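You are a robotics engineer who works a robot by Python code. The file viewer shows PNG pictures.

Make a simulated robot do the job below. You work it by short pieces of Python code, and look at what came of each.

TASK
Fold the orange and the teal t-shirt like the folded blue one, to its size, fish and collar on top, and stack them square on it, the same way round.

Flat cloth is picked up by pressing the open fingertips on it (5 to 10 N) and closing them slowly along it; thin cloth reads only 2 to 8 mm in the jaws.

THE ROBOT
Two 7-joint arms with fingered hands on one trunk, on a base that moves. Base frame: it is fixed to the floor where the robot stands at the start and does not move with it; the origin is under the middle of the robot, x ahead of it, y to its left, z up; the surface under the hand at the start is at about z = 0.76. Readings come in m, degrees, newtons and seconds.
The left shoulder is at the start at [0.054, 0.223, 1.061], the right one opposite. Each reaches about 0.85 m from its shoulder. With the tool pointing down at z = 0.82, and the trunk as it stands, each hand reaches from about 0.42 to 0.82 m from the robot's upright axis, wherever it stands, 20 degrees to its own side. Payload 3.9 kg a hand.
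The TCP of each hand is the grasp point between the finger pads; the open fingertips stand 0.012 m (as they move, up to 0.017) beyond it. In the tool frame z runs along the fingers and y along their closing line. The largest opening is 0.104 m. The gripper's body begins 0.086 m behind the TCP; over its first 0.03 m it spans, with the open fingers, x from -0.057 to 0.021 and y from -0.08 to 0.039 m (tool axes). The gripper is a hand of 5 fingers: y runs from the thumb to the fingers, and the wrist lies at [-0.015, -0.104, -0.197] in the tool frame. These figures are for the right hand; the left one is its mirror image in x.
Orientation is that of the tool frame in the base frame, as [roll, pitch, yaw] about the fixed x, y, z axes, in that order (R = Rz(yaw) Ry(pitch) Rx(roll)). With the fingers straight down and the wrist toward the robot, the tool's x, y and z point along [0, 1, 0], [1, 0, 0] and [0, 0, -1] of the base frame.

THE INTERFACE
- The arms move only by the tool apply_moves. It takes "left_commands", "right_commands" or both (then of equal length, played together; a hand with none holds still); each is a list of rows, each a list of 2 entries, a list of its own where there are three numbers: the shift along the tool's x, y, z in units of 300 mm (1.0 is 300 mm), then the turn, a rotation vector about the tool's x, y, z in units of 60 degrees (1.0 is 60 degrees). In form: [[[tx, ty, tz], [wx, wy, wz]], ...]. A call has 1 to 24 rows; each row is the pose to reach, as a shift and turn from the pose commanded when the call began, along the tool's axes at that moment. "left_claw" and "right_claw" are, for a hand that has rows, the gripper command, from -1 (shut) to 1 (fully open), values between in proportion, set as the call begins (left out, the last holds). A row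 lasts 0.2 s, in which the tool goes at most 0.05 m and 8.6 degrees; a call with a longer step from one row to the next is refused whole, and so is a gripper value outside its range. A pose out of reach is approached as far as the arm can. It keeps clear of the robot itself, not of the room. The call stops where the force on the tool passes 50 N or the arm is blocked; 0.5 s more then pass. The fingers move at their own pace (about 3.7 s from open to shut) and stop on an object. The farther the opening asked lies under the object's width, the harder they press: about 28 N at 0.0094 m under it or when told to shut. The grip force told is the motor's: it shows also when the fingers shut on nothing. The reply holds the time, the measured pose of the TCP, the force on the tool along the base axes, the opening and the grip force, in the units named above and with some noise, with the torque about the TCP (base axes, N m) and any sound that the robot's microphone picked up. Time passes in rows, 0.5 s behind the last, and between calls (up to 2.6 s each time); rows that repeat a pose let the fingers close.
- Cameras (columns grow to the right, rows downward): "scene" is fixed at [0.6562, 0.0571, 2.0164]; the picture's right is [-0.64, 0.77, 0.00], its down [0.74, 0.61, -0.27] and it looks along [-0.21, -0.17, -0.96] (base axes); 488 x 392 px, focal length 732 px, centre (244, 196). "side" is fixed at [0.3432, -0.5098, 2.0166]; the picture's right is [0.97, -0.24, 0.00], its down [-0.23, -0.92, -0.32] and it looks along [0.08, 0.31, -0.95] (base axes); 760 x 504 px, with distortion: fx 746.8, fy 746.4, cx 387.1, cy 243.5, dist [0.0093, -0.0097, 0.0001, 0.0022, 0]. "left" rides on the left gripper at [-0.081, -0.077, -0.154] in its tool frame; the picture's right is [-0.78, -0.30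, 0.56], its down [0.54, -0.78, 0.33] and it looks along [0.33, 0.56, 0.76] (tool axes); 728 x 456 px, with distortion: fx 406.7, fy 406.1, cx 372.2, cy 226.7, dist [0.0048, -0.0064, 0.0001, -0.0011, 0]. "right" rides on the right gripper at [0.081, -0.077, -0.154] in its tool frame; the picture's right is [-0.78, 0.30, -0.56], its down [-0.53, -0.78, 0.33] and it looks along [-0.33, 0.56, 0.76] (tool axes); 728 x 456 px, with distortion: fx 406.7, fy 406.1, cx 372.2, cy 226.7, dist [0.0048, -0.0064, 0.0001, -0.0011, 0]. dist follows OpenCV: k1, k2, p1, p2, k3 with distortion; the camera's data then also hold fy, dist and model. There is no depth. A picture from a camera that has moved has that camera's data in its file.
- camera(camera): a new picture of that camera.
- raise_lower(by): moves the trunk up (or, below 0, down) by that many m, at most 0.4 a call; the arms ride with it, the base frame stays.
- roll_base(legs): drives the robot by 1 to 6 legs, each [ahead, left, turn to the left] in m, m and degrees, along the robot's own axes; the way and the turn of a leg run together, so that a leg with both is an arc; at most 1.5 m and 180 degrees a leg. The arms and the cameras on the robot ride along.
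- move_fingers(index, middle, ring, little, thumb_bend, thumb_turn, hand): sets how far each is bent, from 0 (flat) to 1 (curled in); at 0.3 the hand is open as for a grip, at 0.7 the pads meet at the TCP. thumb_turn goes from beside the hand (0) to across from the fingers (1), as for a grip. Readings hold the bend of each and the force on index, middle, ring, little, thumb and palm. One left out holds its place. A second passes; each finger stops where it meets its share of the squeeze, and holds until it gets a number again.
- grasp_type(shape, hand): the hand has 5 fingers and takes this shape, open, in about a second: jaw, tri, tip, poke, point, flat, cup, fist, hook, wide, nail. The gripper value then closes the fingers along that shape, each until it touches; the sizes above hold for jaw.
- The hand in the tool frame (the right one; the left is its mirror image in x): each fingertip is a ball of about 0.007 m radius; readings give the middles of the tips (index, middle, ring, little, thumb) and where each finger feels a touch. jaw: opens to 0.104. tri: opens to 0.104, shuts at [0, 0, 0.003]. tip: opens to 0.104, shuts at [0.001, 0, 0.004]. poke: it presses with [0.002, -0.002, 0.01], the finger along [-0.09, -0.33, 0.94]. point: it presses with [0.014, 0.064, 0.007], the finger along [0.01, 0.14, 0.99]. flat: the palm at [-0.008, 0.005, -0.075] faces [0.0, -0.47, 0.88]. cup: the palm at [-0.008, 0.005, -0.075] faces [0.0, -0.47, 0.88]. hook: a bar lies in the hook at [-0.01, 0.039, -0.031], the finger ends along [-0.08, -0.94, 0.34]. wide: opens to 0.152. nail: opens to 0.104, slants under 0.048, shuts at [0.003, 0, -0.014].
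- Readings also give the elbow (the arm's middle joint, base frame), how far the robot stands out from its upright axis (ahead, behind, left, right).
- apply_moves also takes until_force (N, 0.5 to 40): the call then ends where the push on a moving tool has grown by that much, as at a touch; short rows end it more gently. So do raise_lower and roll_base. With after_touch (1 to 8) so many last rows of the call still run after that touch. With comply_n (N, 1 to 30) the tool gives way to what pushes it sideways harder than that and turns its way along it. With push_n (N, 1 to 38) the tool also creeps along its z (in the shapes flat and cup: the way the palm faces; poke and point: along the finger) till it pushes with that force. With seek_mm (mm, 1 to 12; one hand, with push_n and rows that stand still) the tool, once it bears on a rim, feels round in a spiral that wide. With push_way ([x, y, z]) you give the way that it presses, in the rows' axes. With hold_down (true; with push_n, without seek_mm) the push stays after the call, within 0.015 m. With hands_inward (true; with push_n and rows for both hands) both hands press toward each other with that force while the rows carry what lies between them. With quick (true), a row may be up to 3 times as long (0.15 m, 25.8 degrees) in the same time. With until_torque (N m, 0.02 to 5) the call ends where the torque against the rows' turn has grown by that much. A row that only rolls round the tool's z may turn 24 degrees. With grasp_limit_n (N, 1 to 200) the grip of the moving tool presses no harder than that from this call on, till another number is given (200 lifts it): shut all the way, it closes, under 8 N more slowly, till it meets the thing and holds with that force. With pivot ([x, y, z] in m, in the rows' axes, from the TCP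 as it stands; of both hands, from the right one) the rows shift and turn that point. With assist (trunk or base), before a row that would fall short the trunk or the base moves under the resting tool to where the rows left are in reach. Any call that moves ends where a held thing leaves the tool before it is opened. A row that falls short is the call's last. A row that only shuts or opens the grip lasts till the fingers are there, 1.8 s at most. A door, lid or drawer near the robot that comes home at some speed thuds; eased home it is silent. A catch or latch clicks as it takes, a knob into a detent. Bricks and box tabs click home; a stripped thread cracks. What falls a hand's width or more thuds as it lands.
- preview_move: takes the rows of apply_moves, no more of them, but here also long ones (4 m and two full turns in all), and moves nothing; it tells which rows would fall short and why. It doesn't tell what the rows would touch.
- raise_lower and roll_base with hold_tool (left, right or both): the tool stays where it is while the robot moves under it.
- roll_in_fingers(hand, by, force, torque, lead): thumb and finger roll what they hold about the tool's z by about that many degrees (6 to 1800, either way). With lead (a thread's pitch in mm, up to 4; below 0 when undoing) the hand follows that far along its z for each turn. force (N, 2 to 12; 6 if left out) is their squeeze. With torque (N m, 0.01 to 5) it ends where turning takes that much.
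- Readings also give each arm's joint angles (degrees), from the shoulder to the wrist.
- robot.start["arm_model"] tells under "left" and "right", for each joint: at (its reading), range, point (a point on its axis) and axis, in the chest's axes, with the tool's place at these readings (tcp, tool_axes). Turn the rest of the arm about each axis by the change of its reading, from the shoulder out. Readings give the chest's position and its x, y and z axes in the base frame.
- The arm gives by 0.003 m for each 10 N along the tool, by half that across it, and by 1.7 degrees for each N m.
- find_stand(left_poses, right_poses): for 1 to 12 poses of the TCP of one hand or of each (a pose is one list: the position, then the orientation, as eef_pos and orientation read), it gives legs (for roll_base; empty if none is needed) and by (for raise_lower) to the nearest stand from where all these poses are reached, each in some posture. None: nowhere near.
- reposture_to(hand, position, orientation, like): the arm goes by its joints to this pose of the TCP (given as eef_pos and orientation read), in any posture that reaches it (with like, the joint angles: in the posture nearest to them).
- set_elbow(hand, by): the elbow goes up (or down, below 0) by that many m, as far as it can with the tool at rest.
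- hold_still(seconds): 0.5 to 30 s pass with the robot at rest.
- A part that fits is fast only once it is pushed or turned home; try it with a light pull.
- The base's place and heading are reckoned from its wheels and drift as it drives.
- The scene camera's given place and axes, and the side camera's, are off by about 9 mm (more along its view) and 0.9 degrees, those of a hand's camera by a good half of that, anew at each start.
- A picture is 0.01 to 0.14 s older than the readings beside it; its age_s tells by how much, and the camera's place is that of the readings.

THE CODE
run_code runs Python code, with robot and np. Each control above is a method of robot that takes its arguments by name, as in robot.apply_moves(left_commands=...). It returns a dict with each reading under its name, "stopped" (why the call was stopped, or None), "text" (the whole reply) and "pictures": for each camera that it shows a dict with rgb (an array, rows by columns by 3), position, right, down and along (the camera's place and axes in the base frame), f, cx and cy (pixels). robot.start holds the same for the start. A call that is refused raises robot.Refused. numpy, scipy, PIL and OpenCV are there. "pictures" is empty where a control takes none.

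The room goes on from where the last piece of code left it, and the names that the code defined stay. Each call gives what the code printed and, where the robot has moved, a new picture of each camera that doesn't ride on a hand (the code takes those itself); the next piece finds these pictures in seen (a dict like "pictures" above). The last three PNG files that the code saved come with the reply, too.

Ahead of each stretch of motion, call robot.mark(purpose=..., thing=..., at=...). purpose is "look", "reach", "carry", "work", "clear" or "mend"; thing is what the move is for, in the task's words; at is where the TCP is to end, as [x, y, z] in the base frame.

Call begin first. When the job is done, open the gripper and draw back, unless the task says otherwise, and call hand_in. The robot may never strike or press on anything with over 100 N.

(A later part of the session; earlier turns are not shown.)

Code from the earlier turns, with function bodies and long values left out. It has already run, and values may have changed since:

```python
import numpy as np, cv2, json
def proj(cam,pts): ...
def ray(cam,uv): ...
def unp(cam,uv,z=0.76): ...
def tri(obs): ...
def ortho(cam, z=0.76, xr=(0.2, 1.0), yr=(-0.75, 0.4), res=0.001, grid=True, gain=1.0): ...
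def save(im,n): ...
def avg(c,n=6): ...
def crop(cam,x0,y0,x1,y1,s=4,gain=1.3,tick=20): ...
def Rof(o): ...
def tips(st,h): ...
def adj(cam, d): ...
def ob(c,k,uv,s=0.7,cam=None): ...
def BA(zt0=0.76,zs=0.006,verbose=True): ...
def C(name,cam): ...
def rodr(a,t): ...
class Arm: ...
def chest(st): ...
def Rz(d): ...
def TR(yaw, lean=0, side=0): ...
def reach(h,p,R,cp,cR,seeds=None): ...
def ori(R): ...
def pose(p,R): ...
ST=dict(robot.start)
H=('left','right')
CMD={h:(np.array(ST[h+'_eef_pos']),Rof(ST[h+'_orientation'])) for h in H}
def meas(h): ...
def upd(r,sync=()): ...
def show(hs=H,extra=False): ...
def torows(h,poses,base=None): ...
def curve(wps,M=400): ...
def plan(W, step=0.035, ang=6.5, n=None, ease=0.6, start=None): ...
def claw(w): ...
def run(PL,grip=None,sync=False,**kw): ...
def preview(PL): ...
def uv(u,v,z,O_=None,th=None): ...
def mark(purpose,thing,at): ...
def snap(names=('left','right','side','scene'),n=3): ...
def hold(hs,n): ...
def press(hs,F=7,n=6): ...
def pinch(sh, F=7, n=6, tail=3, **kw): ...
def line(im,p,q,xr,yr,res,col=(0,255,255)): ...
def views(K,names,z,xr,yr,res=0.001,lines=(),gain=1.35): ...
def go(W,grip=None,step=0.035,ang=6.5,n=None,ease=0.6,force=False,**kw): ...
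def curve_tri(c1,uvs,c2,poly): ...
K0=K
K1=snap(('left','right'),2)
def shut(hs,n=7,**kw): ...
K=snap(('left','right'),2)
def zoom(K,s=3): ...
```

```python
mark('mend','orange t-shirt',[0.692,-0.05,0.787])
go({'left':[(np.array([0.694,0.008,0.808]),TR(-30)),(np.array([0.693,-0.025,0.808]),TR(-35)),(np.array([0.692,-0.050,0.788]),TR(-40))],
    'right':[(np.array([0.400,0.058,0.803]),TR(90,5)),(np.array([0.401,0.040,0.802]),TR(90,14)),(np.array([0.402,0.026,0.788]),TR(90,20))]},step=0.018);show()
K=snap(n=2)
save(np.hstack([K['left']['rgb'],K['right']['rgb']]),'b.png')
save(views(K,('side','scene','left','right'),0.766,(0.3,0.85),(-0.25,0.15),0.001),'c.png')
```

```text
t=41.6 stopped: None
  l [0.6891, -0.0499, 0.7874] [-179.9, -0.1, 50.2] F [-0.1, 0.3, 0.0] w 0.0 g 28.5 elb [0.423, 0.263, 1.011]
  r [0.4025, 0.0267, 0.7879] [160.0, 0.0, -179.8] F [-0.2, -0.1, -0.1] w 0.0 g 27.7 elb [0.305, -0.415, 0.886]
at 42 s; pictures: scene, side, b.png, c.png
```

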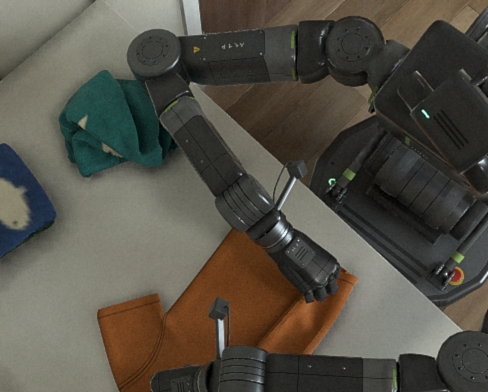

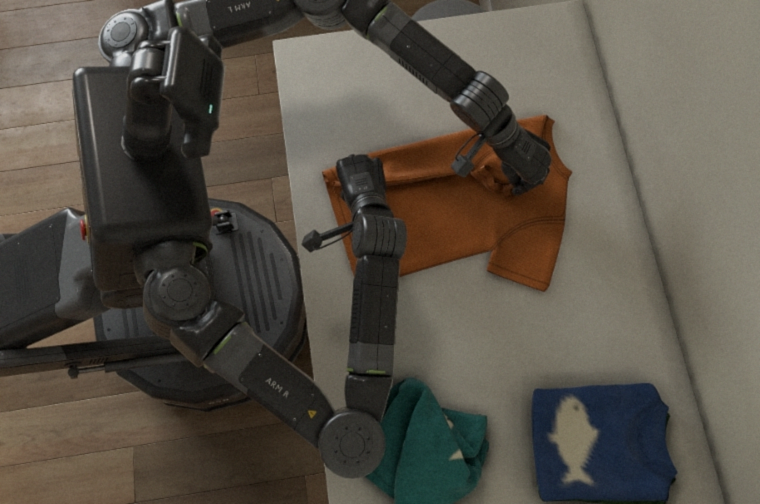

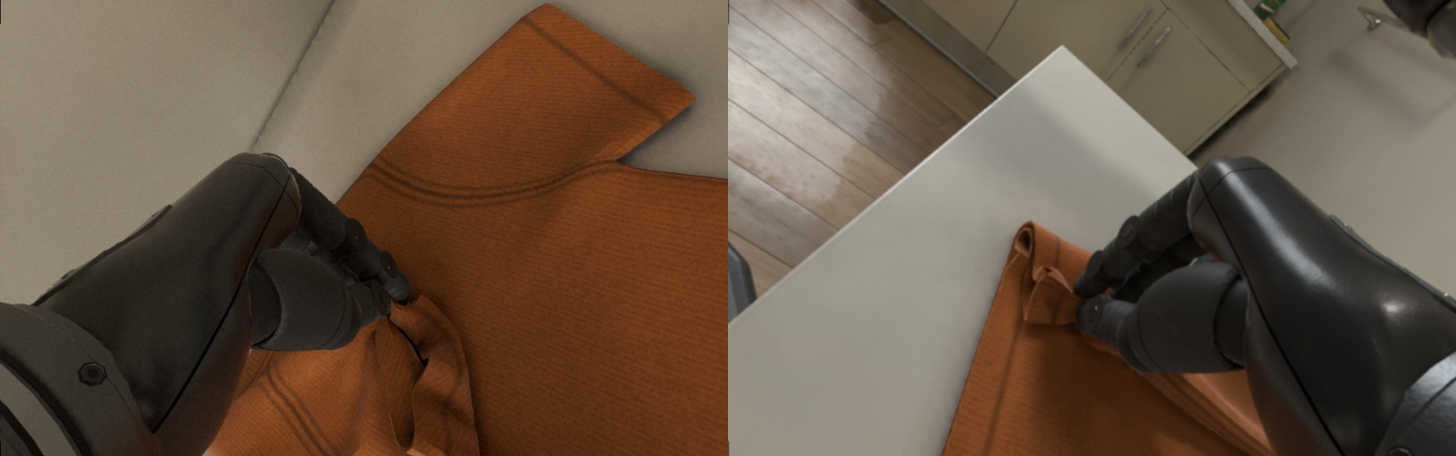

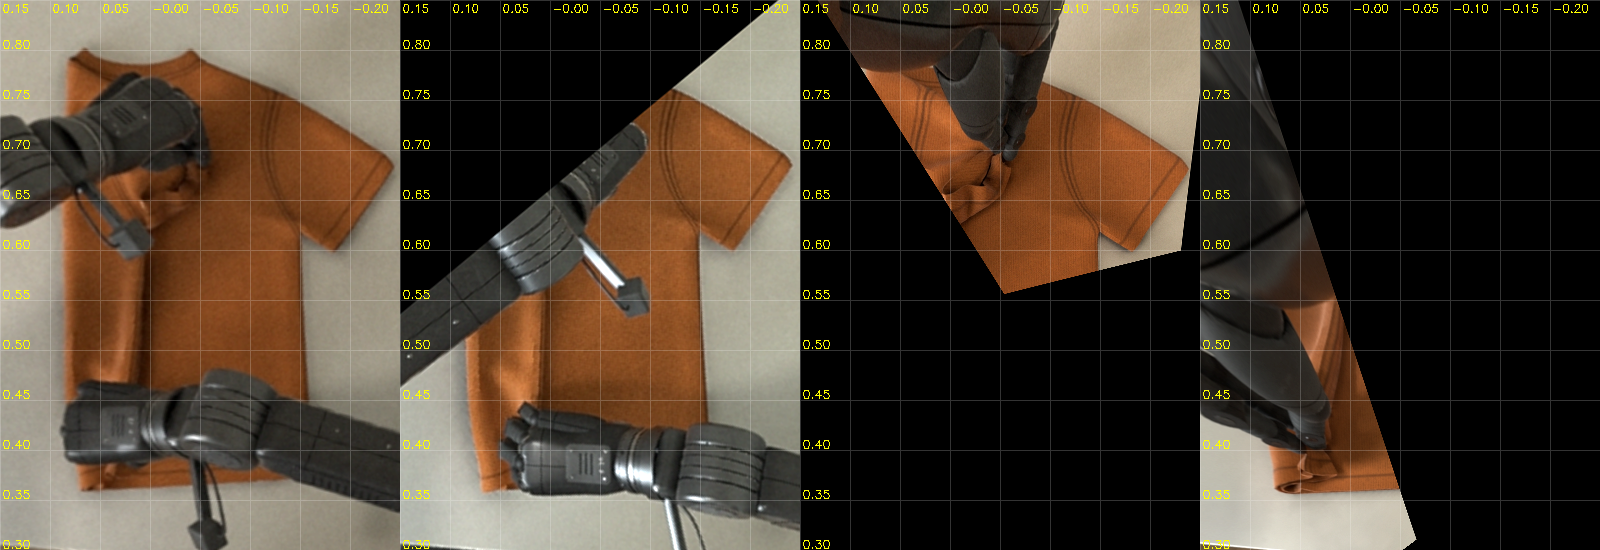

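```python
K=snap(n=4)
save(np.hstack([crop(K['left'],230,236,530,456,3,1.8,20),crop(K['right'],250,200,550,420,3,1.4,20)]),'a.png')
save(crop(K['side'],310,100,590,300,5,1.6,20),'b.png')
```

```text
at 42 s; pictures: a.png, b.png
```

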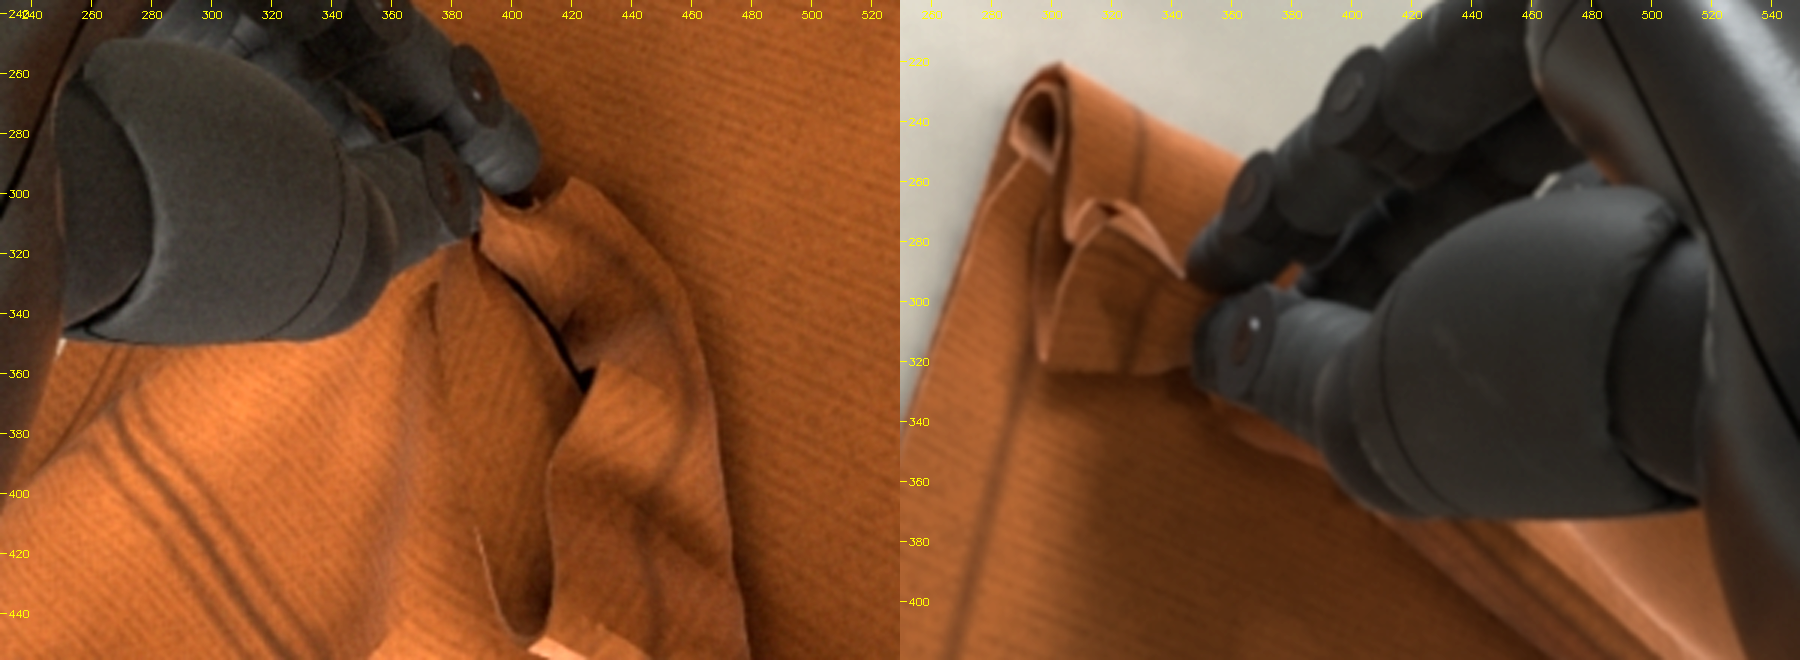

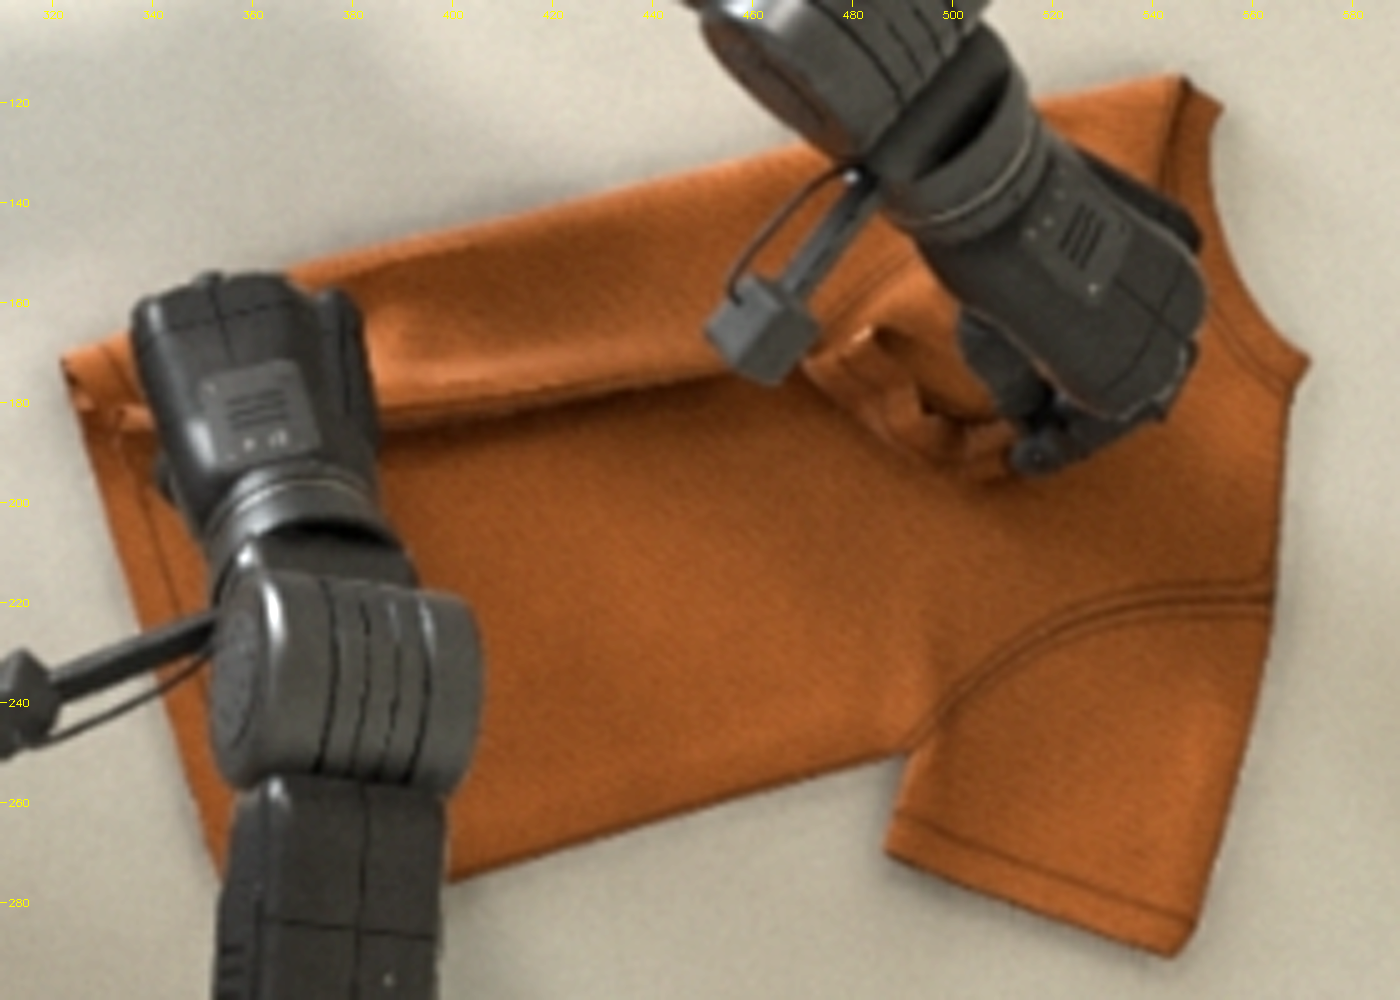

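```python
mark('mend','orange t-shirt',[0.705,0.222,0.784])
A=lambda *a:np.array(a,float)
go({'left':[(A(0.692,-0.015,0.835),TR(-42)),(A(0.698,0.085,0.872),TR(-46)),(A(0.704,0.18,0.835),TR(-50)),(A(0.707,0.224,0.784),TR(-52))],
    'right':[(A(0.402,0.042,0.803),TR(90,12)),(A(0.402,0.082,0.815),TR(88,4)),(A(0.402,0.125,0.802),TR(86,0)),(A(0.402,0.152,0.783),TR(85,0))]},step=0.03);show()
K=snap(n=2)
save(np.hstack([K['left']['rgb'],K['right']['rgb']]),'b.png')
save(views(K,('side','left','right'),0.764,(0.3,0.85),(-0.25,0.32),0.001),'c.png')
```

```text
t=45.8 stopped: None
  l [0.7053, 0.2247, 0.7848] [-180.0, -0.3, 37.9] F [-0.3, -0.3, 0.1] w 0.0 g 27.9 elb [0.38, 0.455, 0.975]
  r [0.4021, 0.1528, 0.7832] [-179.8, -0.1, 175.5] F [0.3, -0.1, 0.0] w 0.0 g 27.4 elb [0.417, -0.254, 0.9511]
at 46 s; pictures: scene, side, b.png, c.png
```

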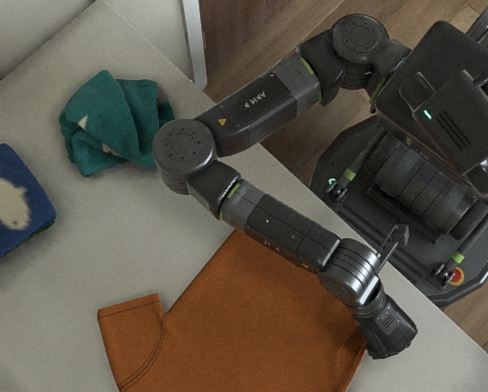

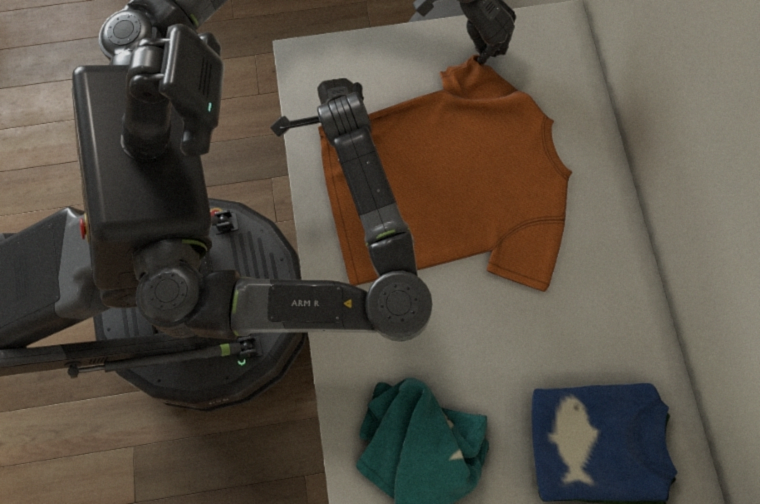

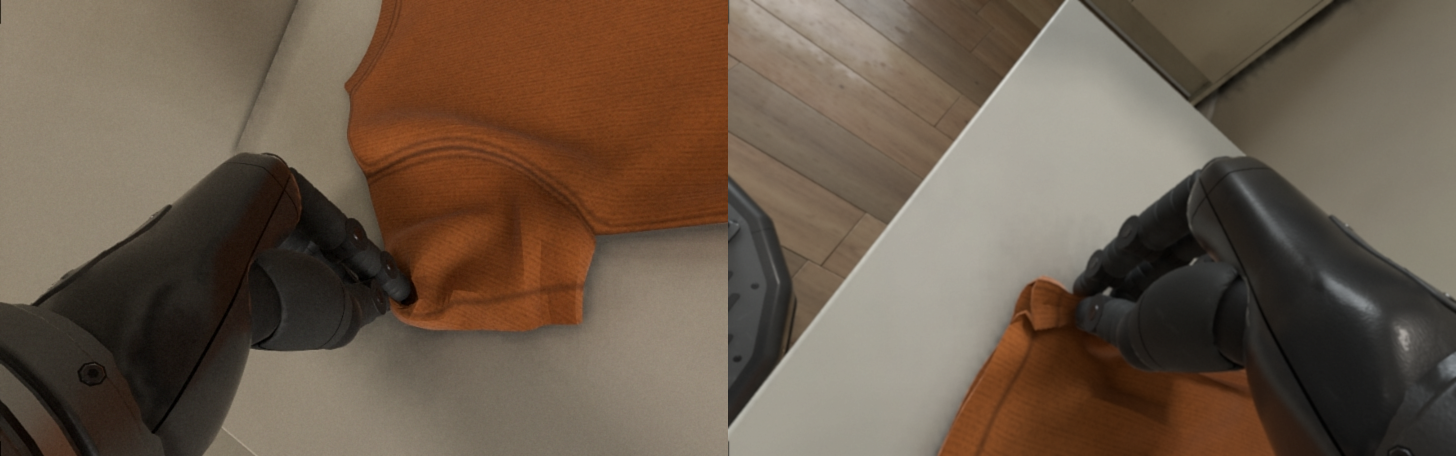

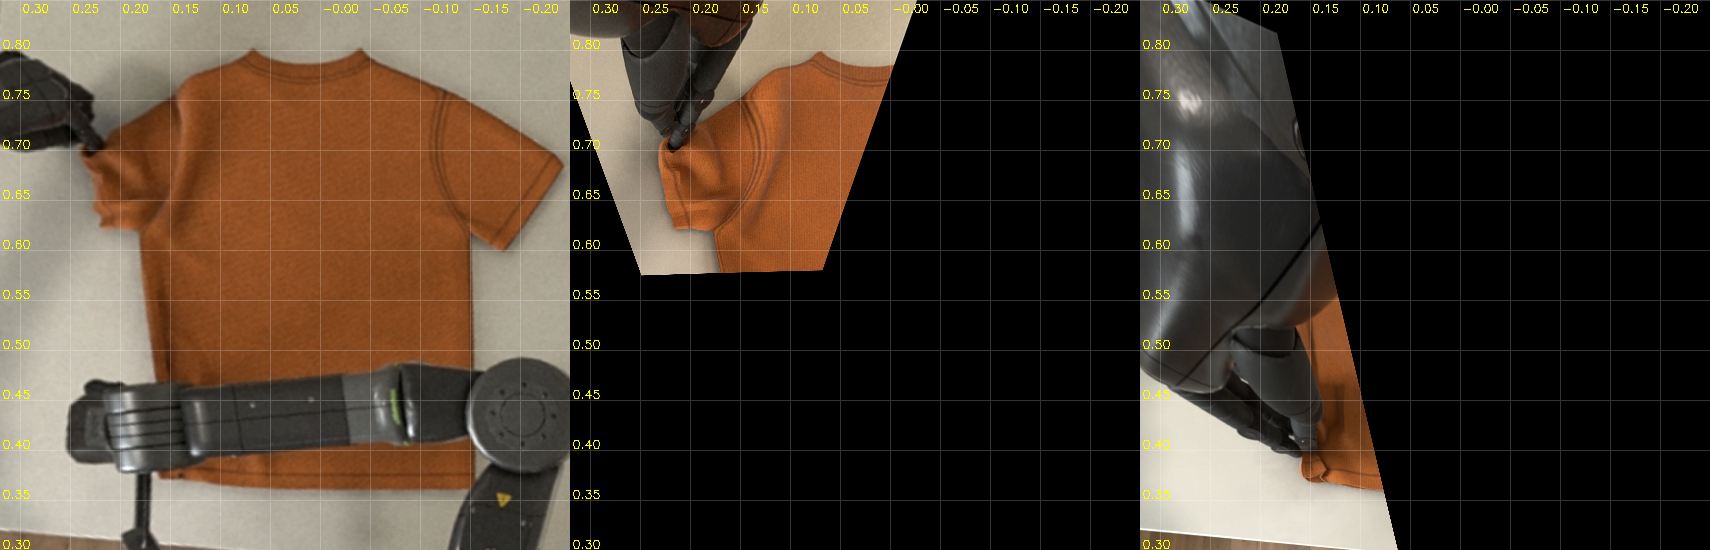

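```python
def release(W,w=0.028,wait=4,**kw):
    PL=plan(W,**kw)
    PL={h:[CMD[h]]*wait+PL[h] for h in PL}
    t=preview(PL)['text']
    if 'every row is in reach' not in t: raise RuntimeError(t[:900])
    return run(PL,grip={h:(w[h] if isinstance(w,dict) else w) for h in W})
mark('mend','orange t-shirt',[0.70,0.235,0.82])
release({'left':[(A(0.705,0.226,0.805),TR(-50)),(A(0.70,0.235,0.822),TR(-25))],'right':[(A(0.402,0.153,0.803),TR(84)),(A(0.398,0.158,0.822),TR(62))]},w=0.028,step=0.02);show()
K=snap(n=3)
save(np.hstack([crop(K['left'],280,160,640,456,2.5,1.8,20),crop(K['right'],200,160,560,456,2.5,1.4,20)]),'b.png')
save(views(K,('side','left','right'),0.764,(0.3,0.85),(0.0,0.32),0.0006),'c.png')
```

```text
t=49.0 stopped: None
  l [0.6984, 0.2359, 0.8235] [179.7, -0.2, 64.9] F [-0.3, -0.3, -0.1] w 0.0295 g 0.0 elb [0.359, 0.469, 1.026]
  r [0.3986, 0.1589, 0.8225] [-179.9, -0.2, 152.1] F [-0.2, 0.0, -0.1] w 0.0288 g 0.1 elb [0.416, -0.239, 0.999]
at 49 s; pictures: scene, side, b.png, c.png
```

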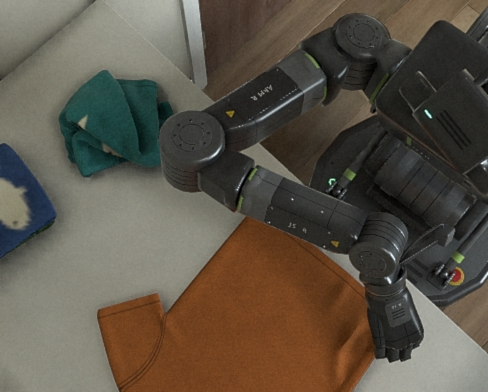

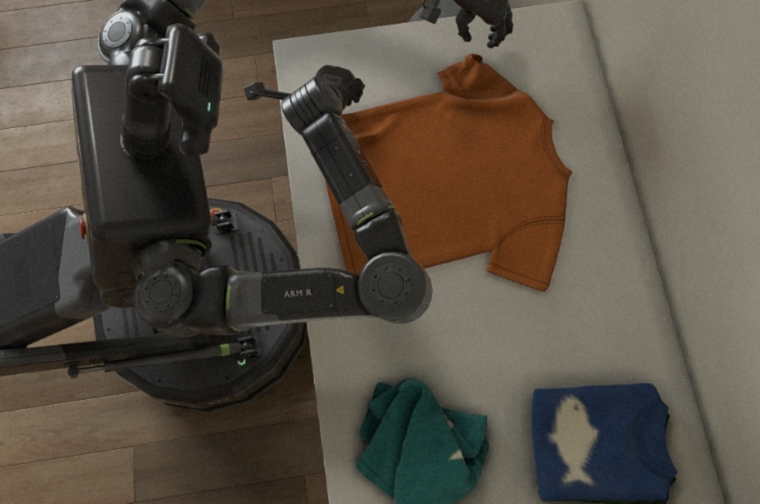

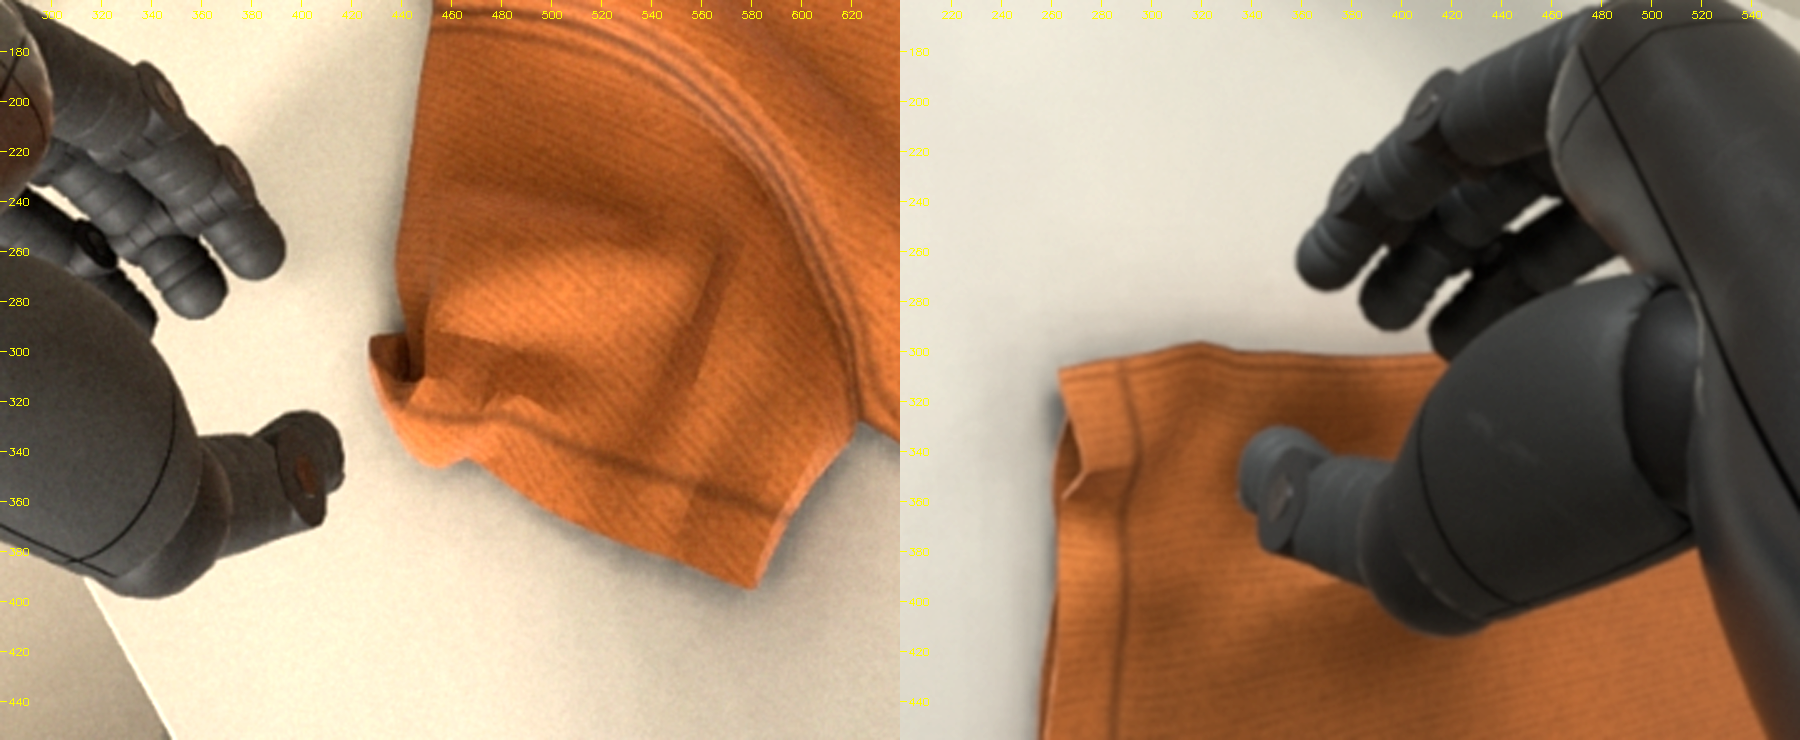

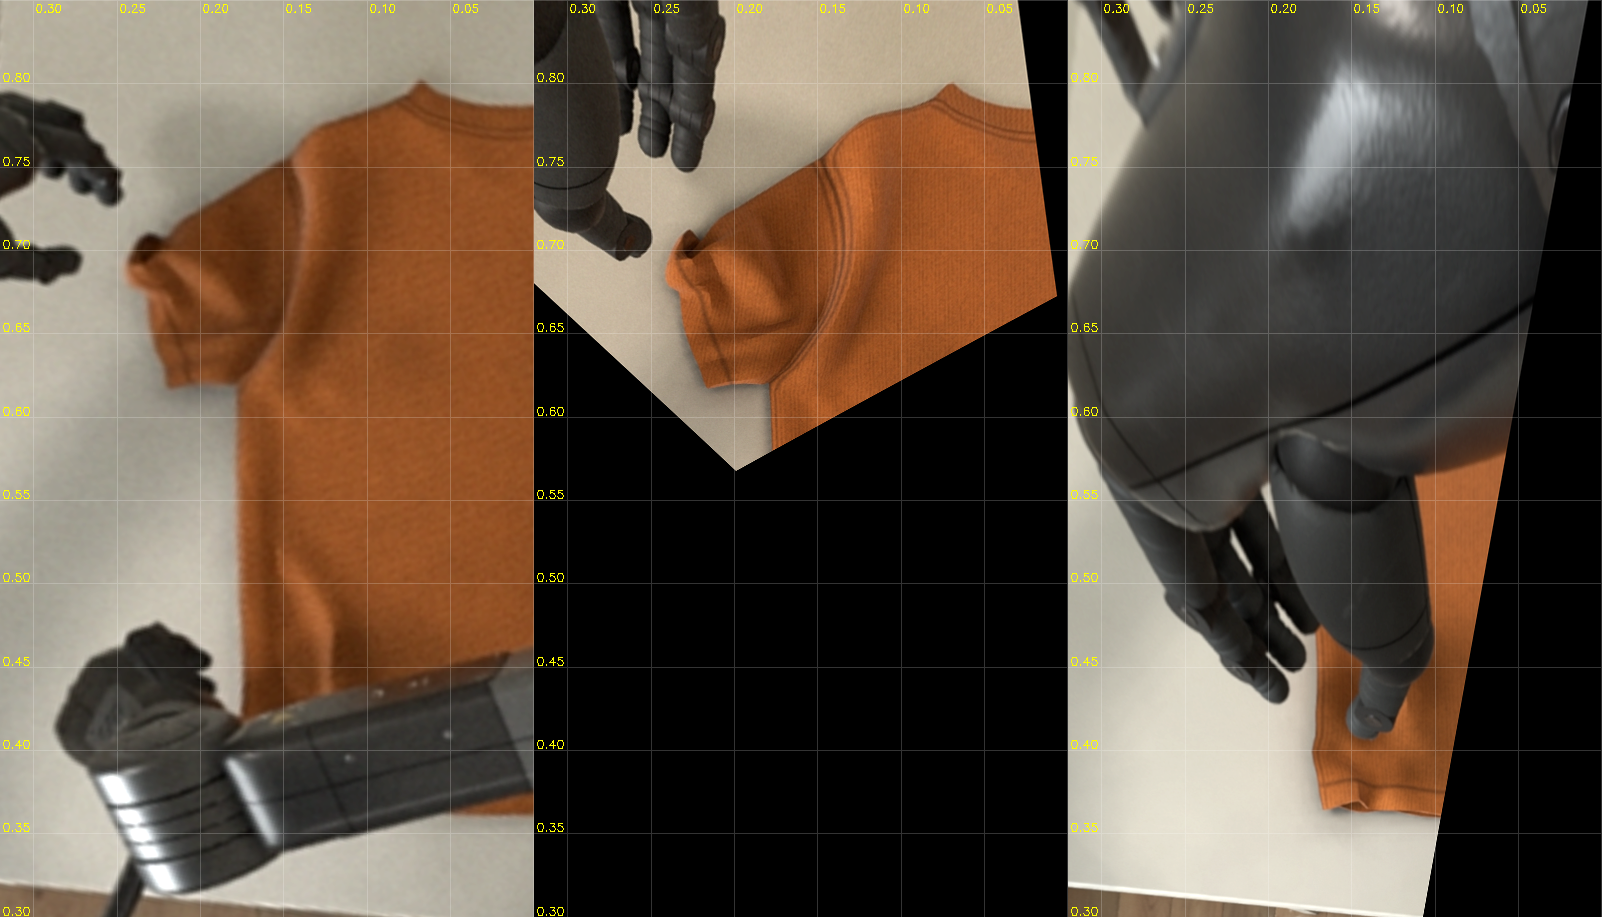

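```python
mark('reach','orange t-shirt',[0.692,0.221,0.773])
go({'left':[(A(0.693,0.222,0.800),TR(-24)),(A(0.693,0.221,0.777),TR(-24))],'right':[(A(0.385,0.151,0.800),TR(48)),(A(0.383,0.150,0.777),TR(46))]},step=0.022);
press(H,6,4);show()
K1=snap(('left','right'),2)
mark('work','orange t-shirt',[0.692,0.221,0.773])
pinch({'left':0.0,'right':0.0},F=6,n=4,tail=2);show(extra=True)
K=snap(('left','right'),2)
save(np.vstack([zoom(K1),zoom(K)]),'a.png')
```

```text
t=51.7 stopped: None
  l [0.6916, 0.2211, 0.7725] [179.8, -0.1, 65.9] F [-0.6, 0.3, 7.7] w 0.0297 g 0.0 elb [0.366, 0.466, 1.01]
  r [0.3825, 0.1509, 0.7728] [179.9, -0.1, 136.4] F [0.3, -0.3, 6.5] w 0.029 g 0.1 elb [0.423, -0.221, 0.981]
t=54.8 stopped: None
  l [0.6911, 0.2209, 0.7736] [179.8, -0.2, 65.8] F [-0.7, 0.0, 6.7] w 0.0 g 27.9 elb [0.366, 0.467, 1.01]
    ff [0.0, 1.7, 0.0, 0.0, 0.0, 0.0] tips [[-0.0056, 0.0061, 0.0055], [0.0142, 0.0036, 0.005], [0.027, -0.0002, 0.0007], [0.0415, 0.0012, -0.012], [0.0013, -0.0092, 0.0042]] q [125.4, 37.3, -109.9, 83.5, 88.3, -47.2, 25.8]
  r [0.3829, 0.1511, 0.7717] [179.8, 0.0, 136.4] F [-0.5, -0.2, 6.0] w 0.0 g 27.9 elb [0.423, -0.221, 0.9799]
    ff [0.0, 0.0, 0.0, 0.0, 0.1, 0.1] tips [[0.0068, -0.0005, 0.0026], [-0.0104, -0.0008, 0.0027], [-0.0273, -0.0018, 0.0005], [-0.0417, 0.0022, -0.0119], [-0.0028, -0.0007, 0.001]] q [116.1, 13.6, -89.5, 127.6, 61.1, -74.7, 73.2]
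at 55 s; pictures: scene, side, a.png
```

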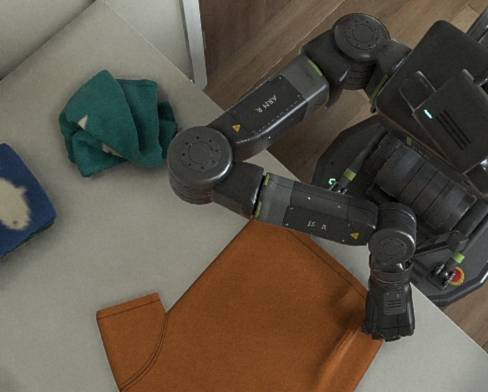

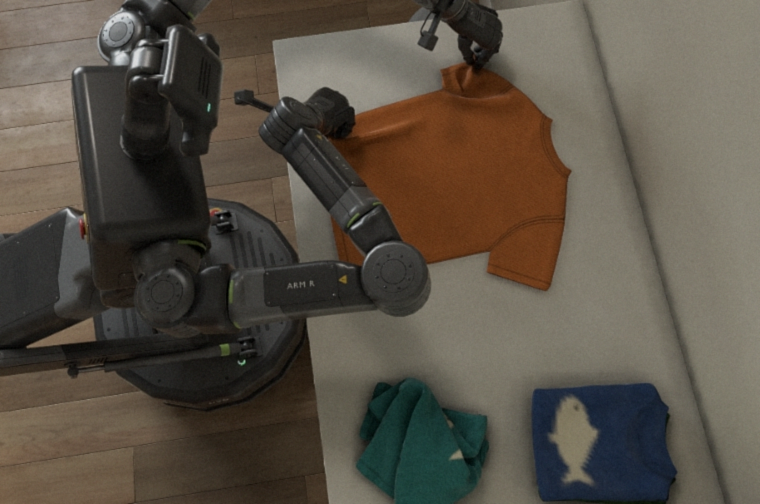

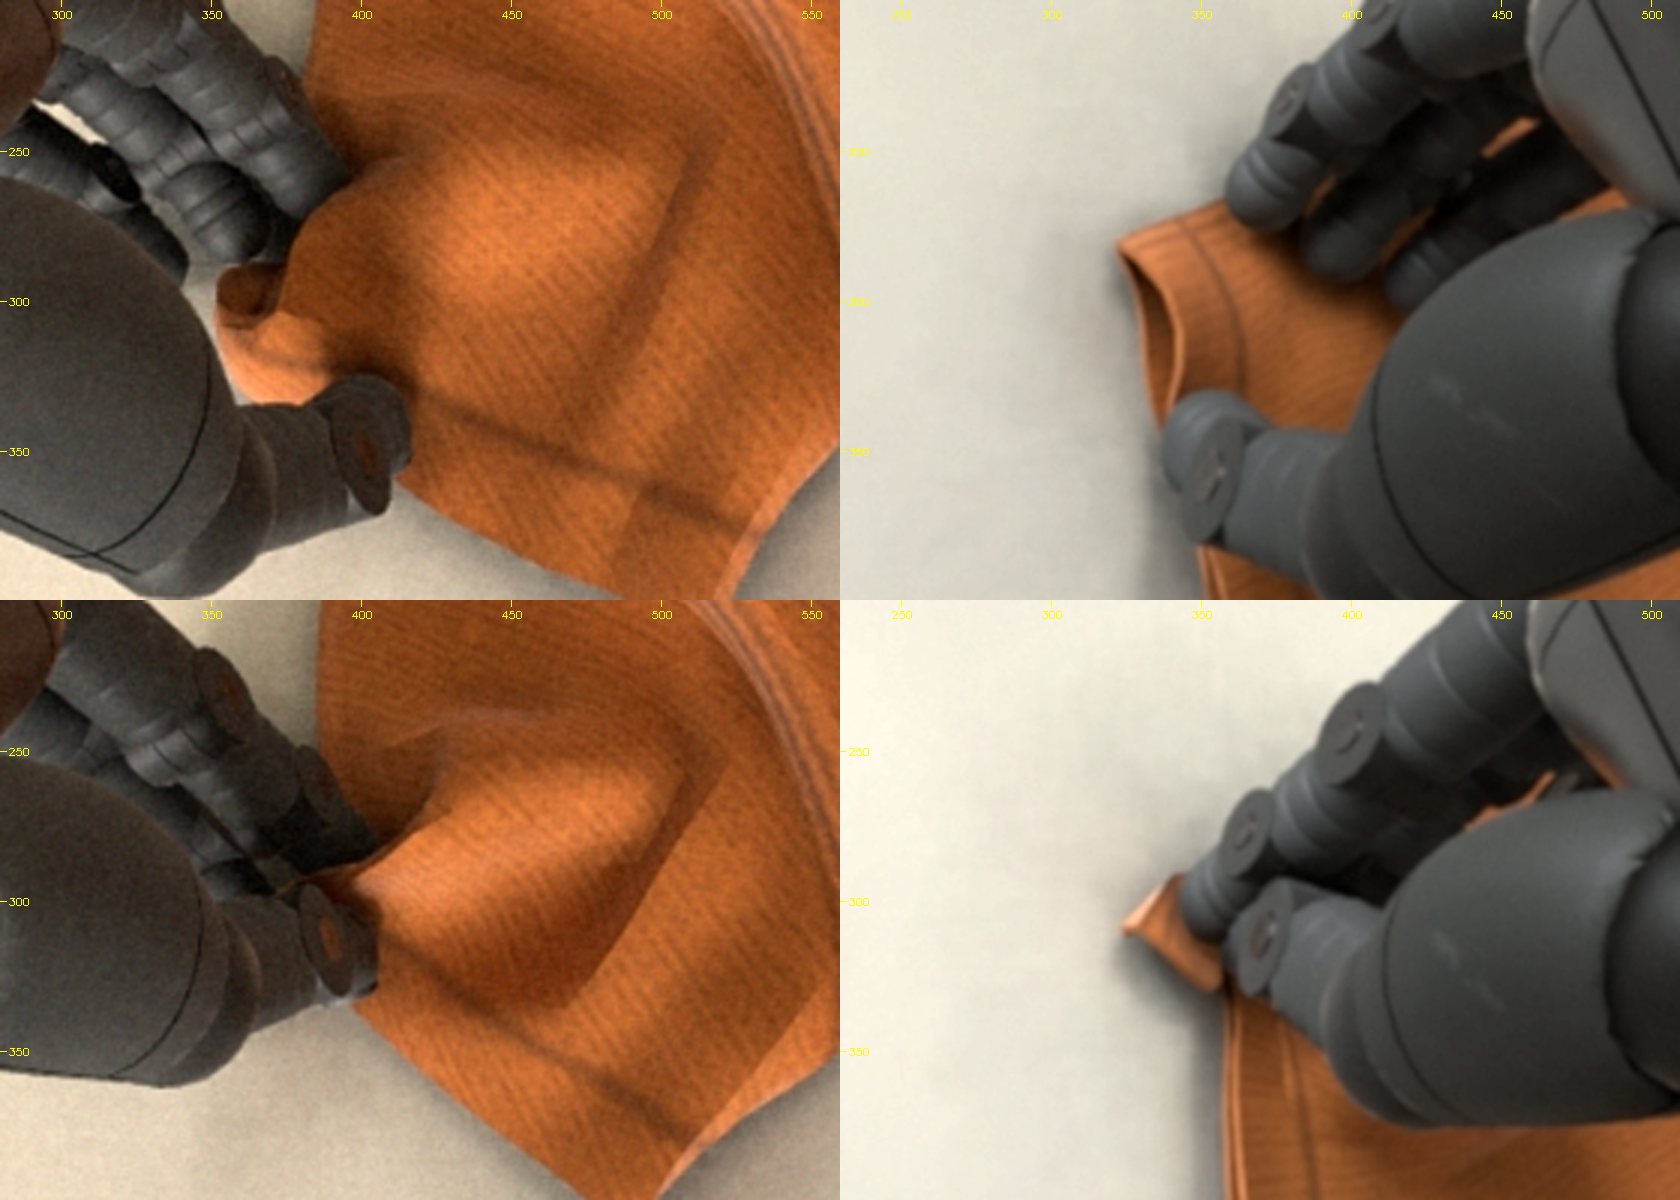

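```python
O=np.array([0.361,0.0135]);TH=0.0
mark('work','orange t-shirt',[0.695,-0.022,0.787])
go({'left':[(A(0.696,0.195,0.832),TR(-25)),(A(0.70,0.115,0.872),TR(-27)),(A(0.698,0.035,0.838),TR(-29)),(A(0.696,-0.018,0.789),TR(-30))],
    'right':[(A(0.383,0.140,0.795),TR(52)),(A(0.383,0.108,0.810),TR(62)),(A(0.383,0.076,0.801),TR(72,6)),(A(0.383,0.060,0.786),TR(80,10))]},step=0.03);show()
K=snap(n=2)
LN=[(uv(-0.02,v,0),uv(0.47,v,0)) for v in (0.089,-0.089)]
save(np.hstack([K['left']['rgb'],K['right']['rgb']]),'b.png')
save(views(K,('side','scene','left','right'),0.766,(0.3,0.85),(-0.2,0.2),0.001,LN),'c.png')
```

```text
t=58.7 stopped: None
  l [0.6957, -0.0175, 0.7863] [-179.8, -0.1, 60.0] F [-0.2, 0.2, 0.8] w 0.0 g 28.3 elb [0.422, 0.285, 1.015]
  r [0.3832, 0.0591, 0.7855] [170.1, -0.4, 170.2] F [0.0, -0.1, 0.0] w 0.0 g 2.7 elb [0.349, -0.379, 0.937]
at 59 s; pictures: scene, side, b.png, c.png
```

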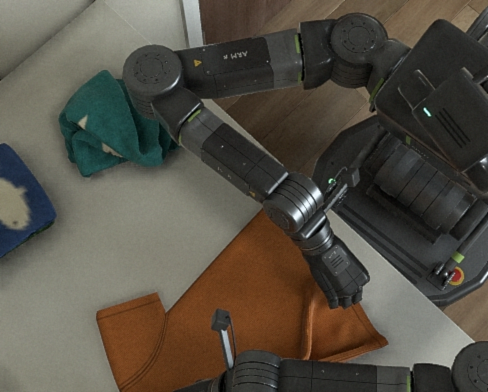

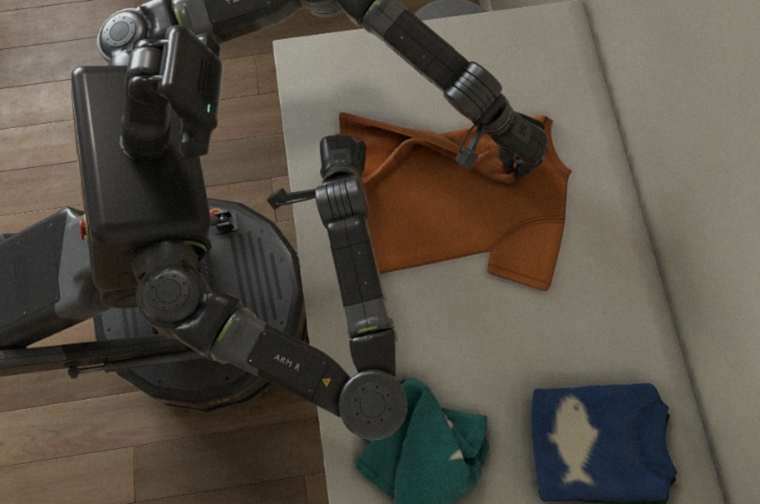

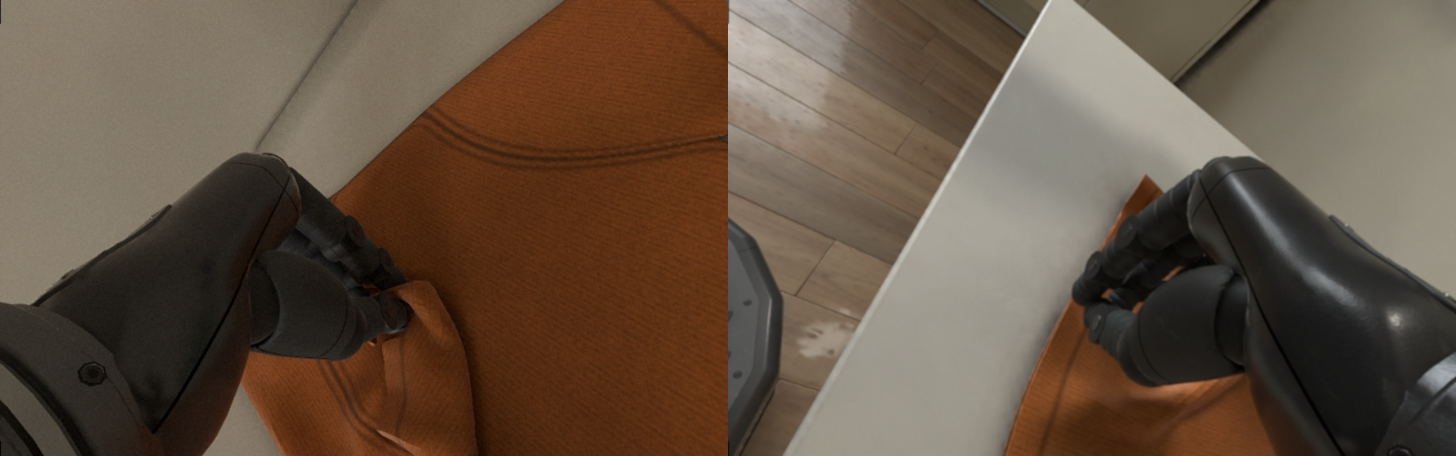

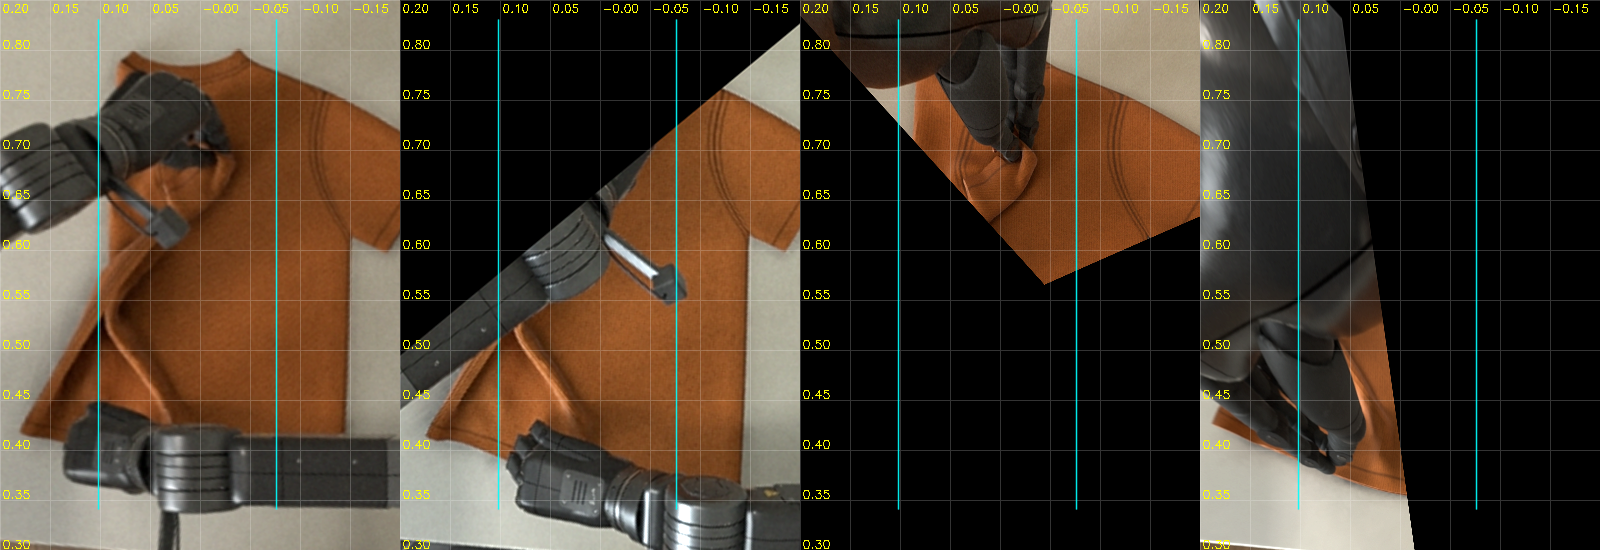

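```python
print(ST['right_fingertips'],ST['right_bend'],ST['left_fingertips'])
mark('mend','orange t-shirt',[0.43,0.16,0.83])
go({'left':[(A(0.696,0.01,0.815),TR(-30)),(A(0.697,0.075,0.842),TR(-30)),(A(0.697,0.125,0.842),TR(-30))],
    'right':[(A(0.386,0.066,0.815),TR(72,5)),(A(0.41,0.12,0.835),TR(50)),(A(0.43,0.16,0.835),TR(30))]},grip={'right':0.038},step=0.03);show()
K=snap(n=3)
save(np.hstack([K['left']['rgb'],K['right']['rgb']]),'b.png')
save(views(K,('side','scene','right'),0.764,(0.3,0.85),(-0.2,0.25),0.0008,LN),'c.png')
```

```text
[[0.0063, 0.003, 0.004], [-0.0109, 0.0031, 0.0034], [-0.0274, 0.0028, -0.0004], [-0.0426, 0.0057, -0.0116], [-0.0018, -0.0043, 0.0008]] [0.71, 0.71, 0.71, 0.71, 0.73, 1.0] [[-0.0064, 0.0072, 0.0051], [0.0142, 0.0036, 0.005], [0.027, -0.0002, 0.0007], [0.0415, 0.0012, -0.012], [0.0013, -0.0083, 0.0038]]
t=62.2 stopped: None
  l [0.6964, 0.1258, 0.8399] [-179.8, 0.0, 60.0] F [-0.1, -0.2, -0.2] w 0.0 g 28.3 elb [0.393, 0.402, 1.039]
  r [0.4297, 0.1594, 0.8348] [-179.7, -0.2, 120.2] F [-0.3, 0.2, -0.1] w 0.037 g 0.1 elb [0.414, -0.201, 1.036]
at 62 s; pictures: scene, side, b.png, c.png
```

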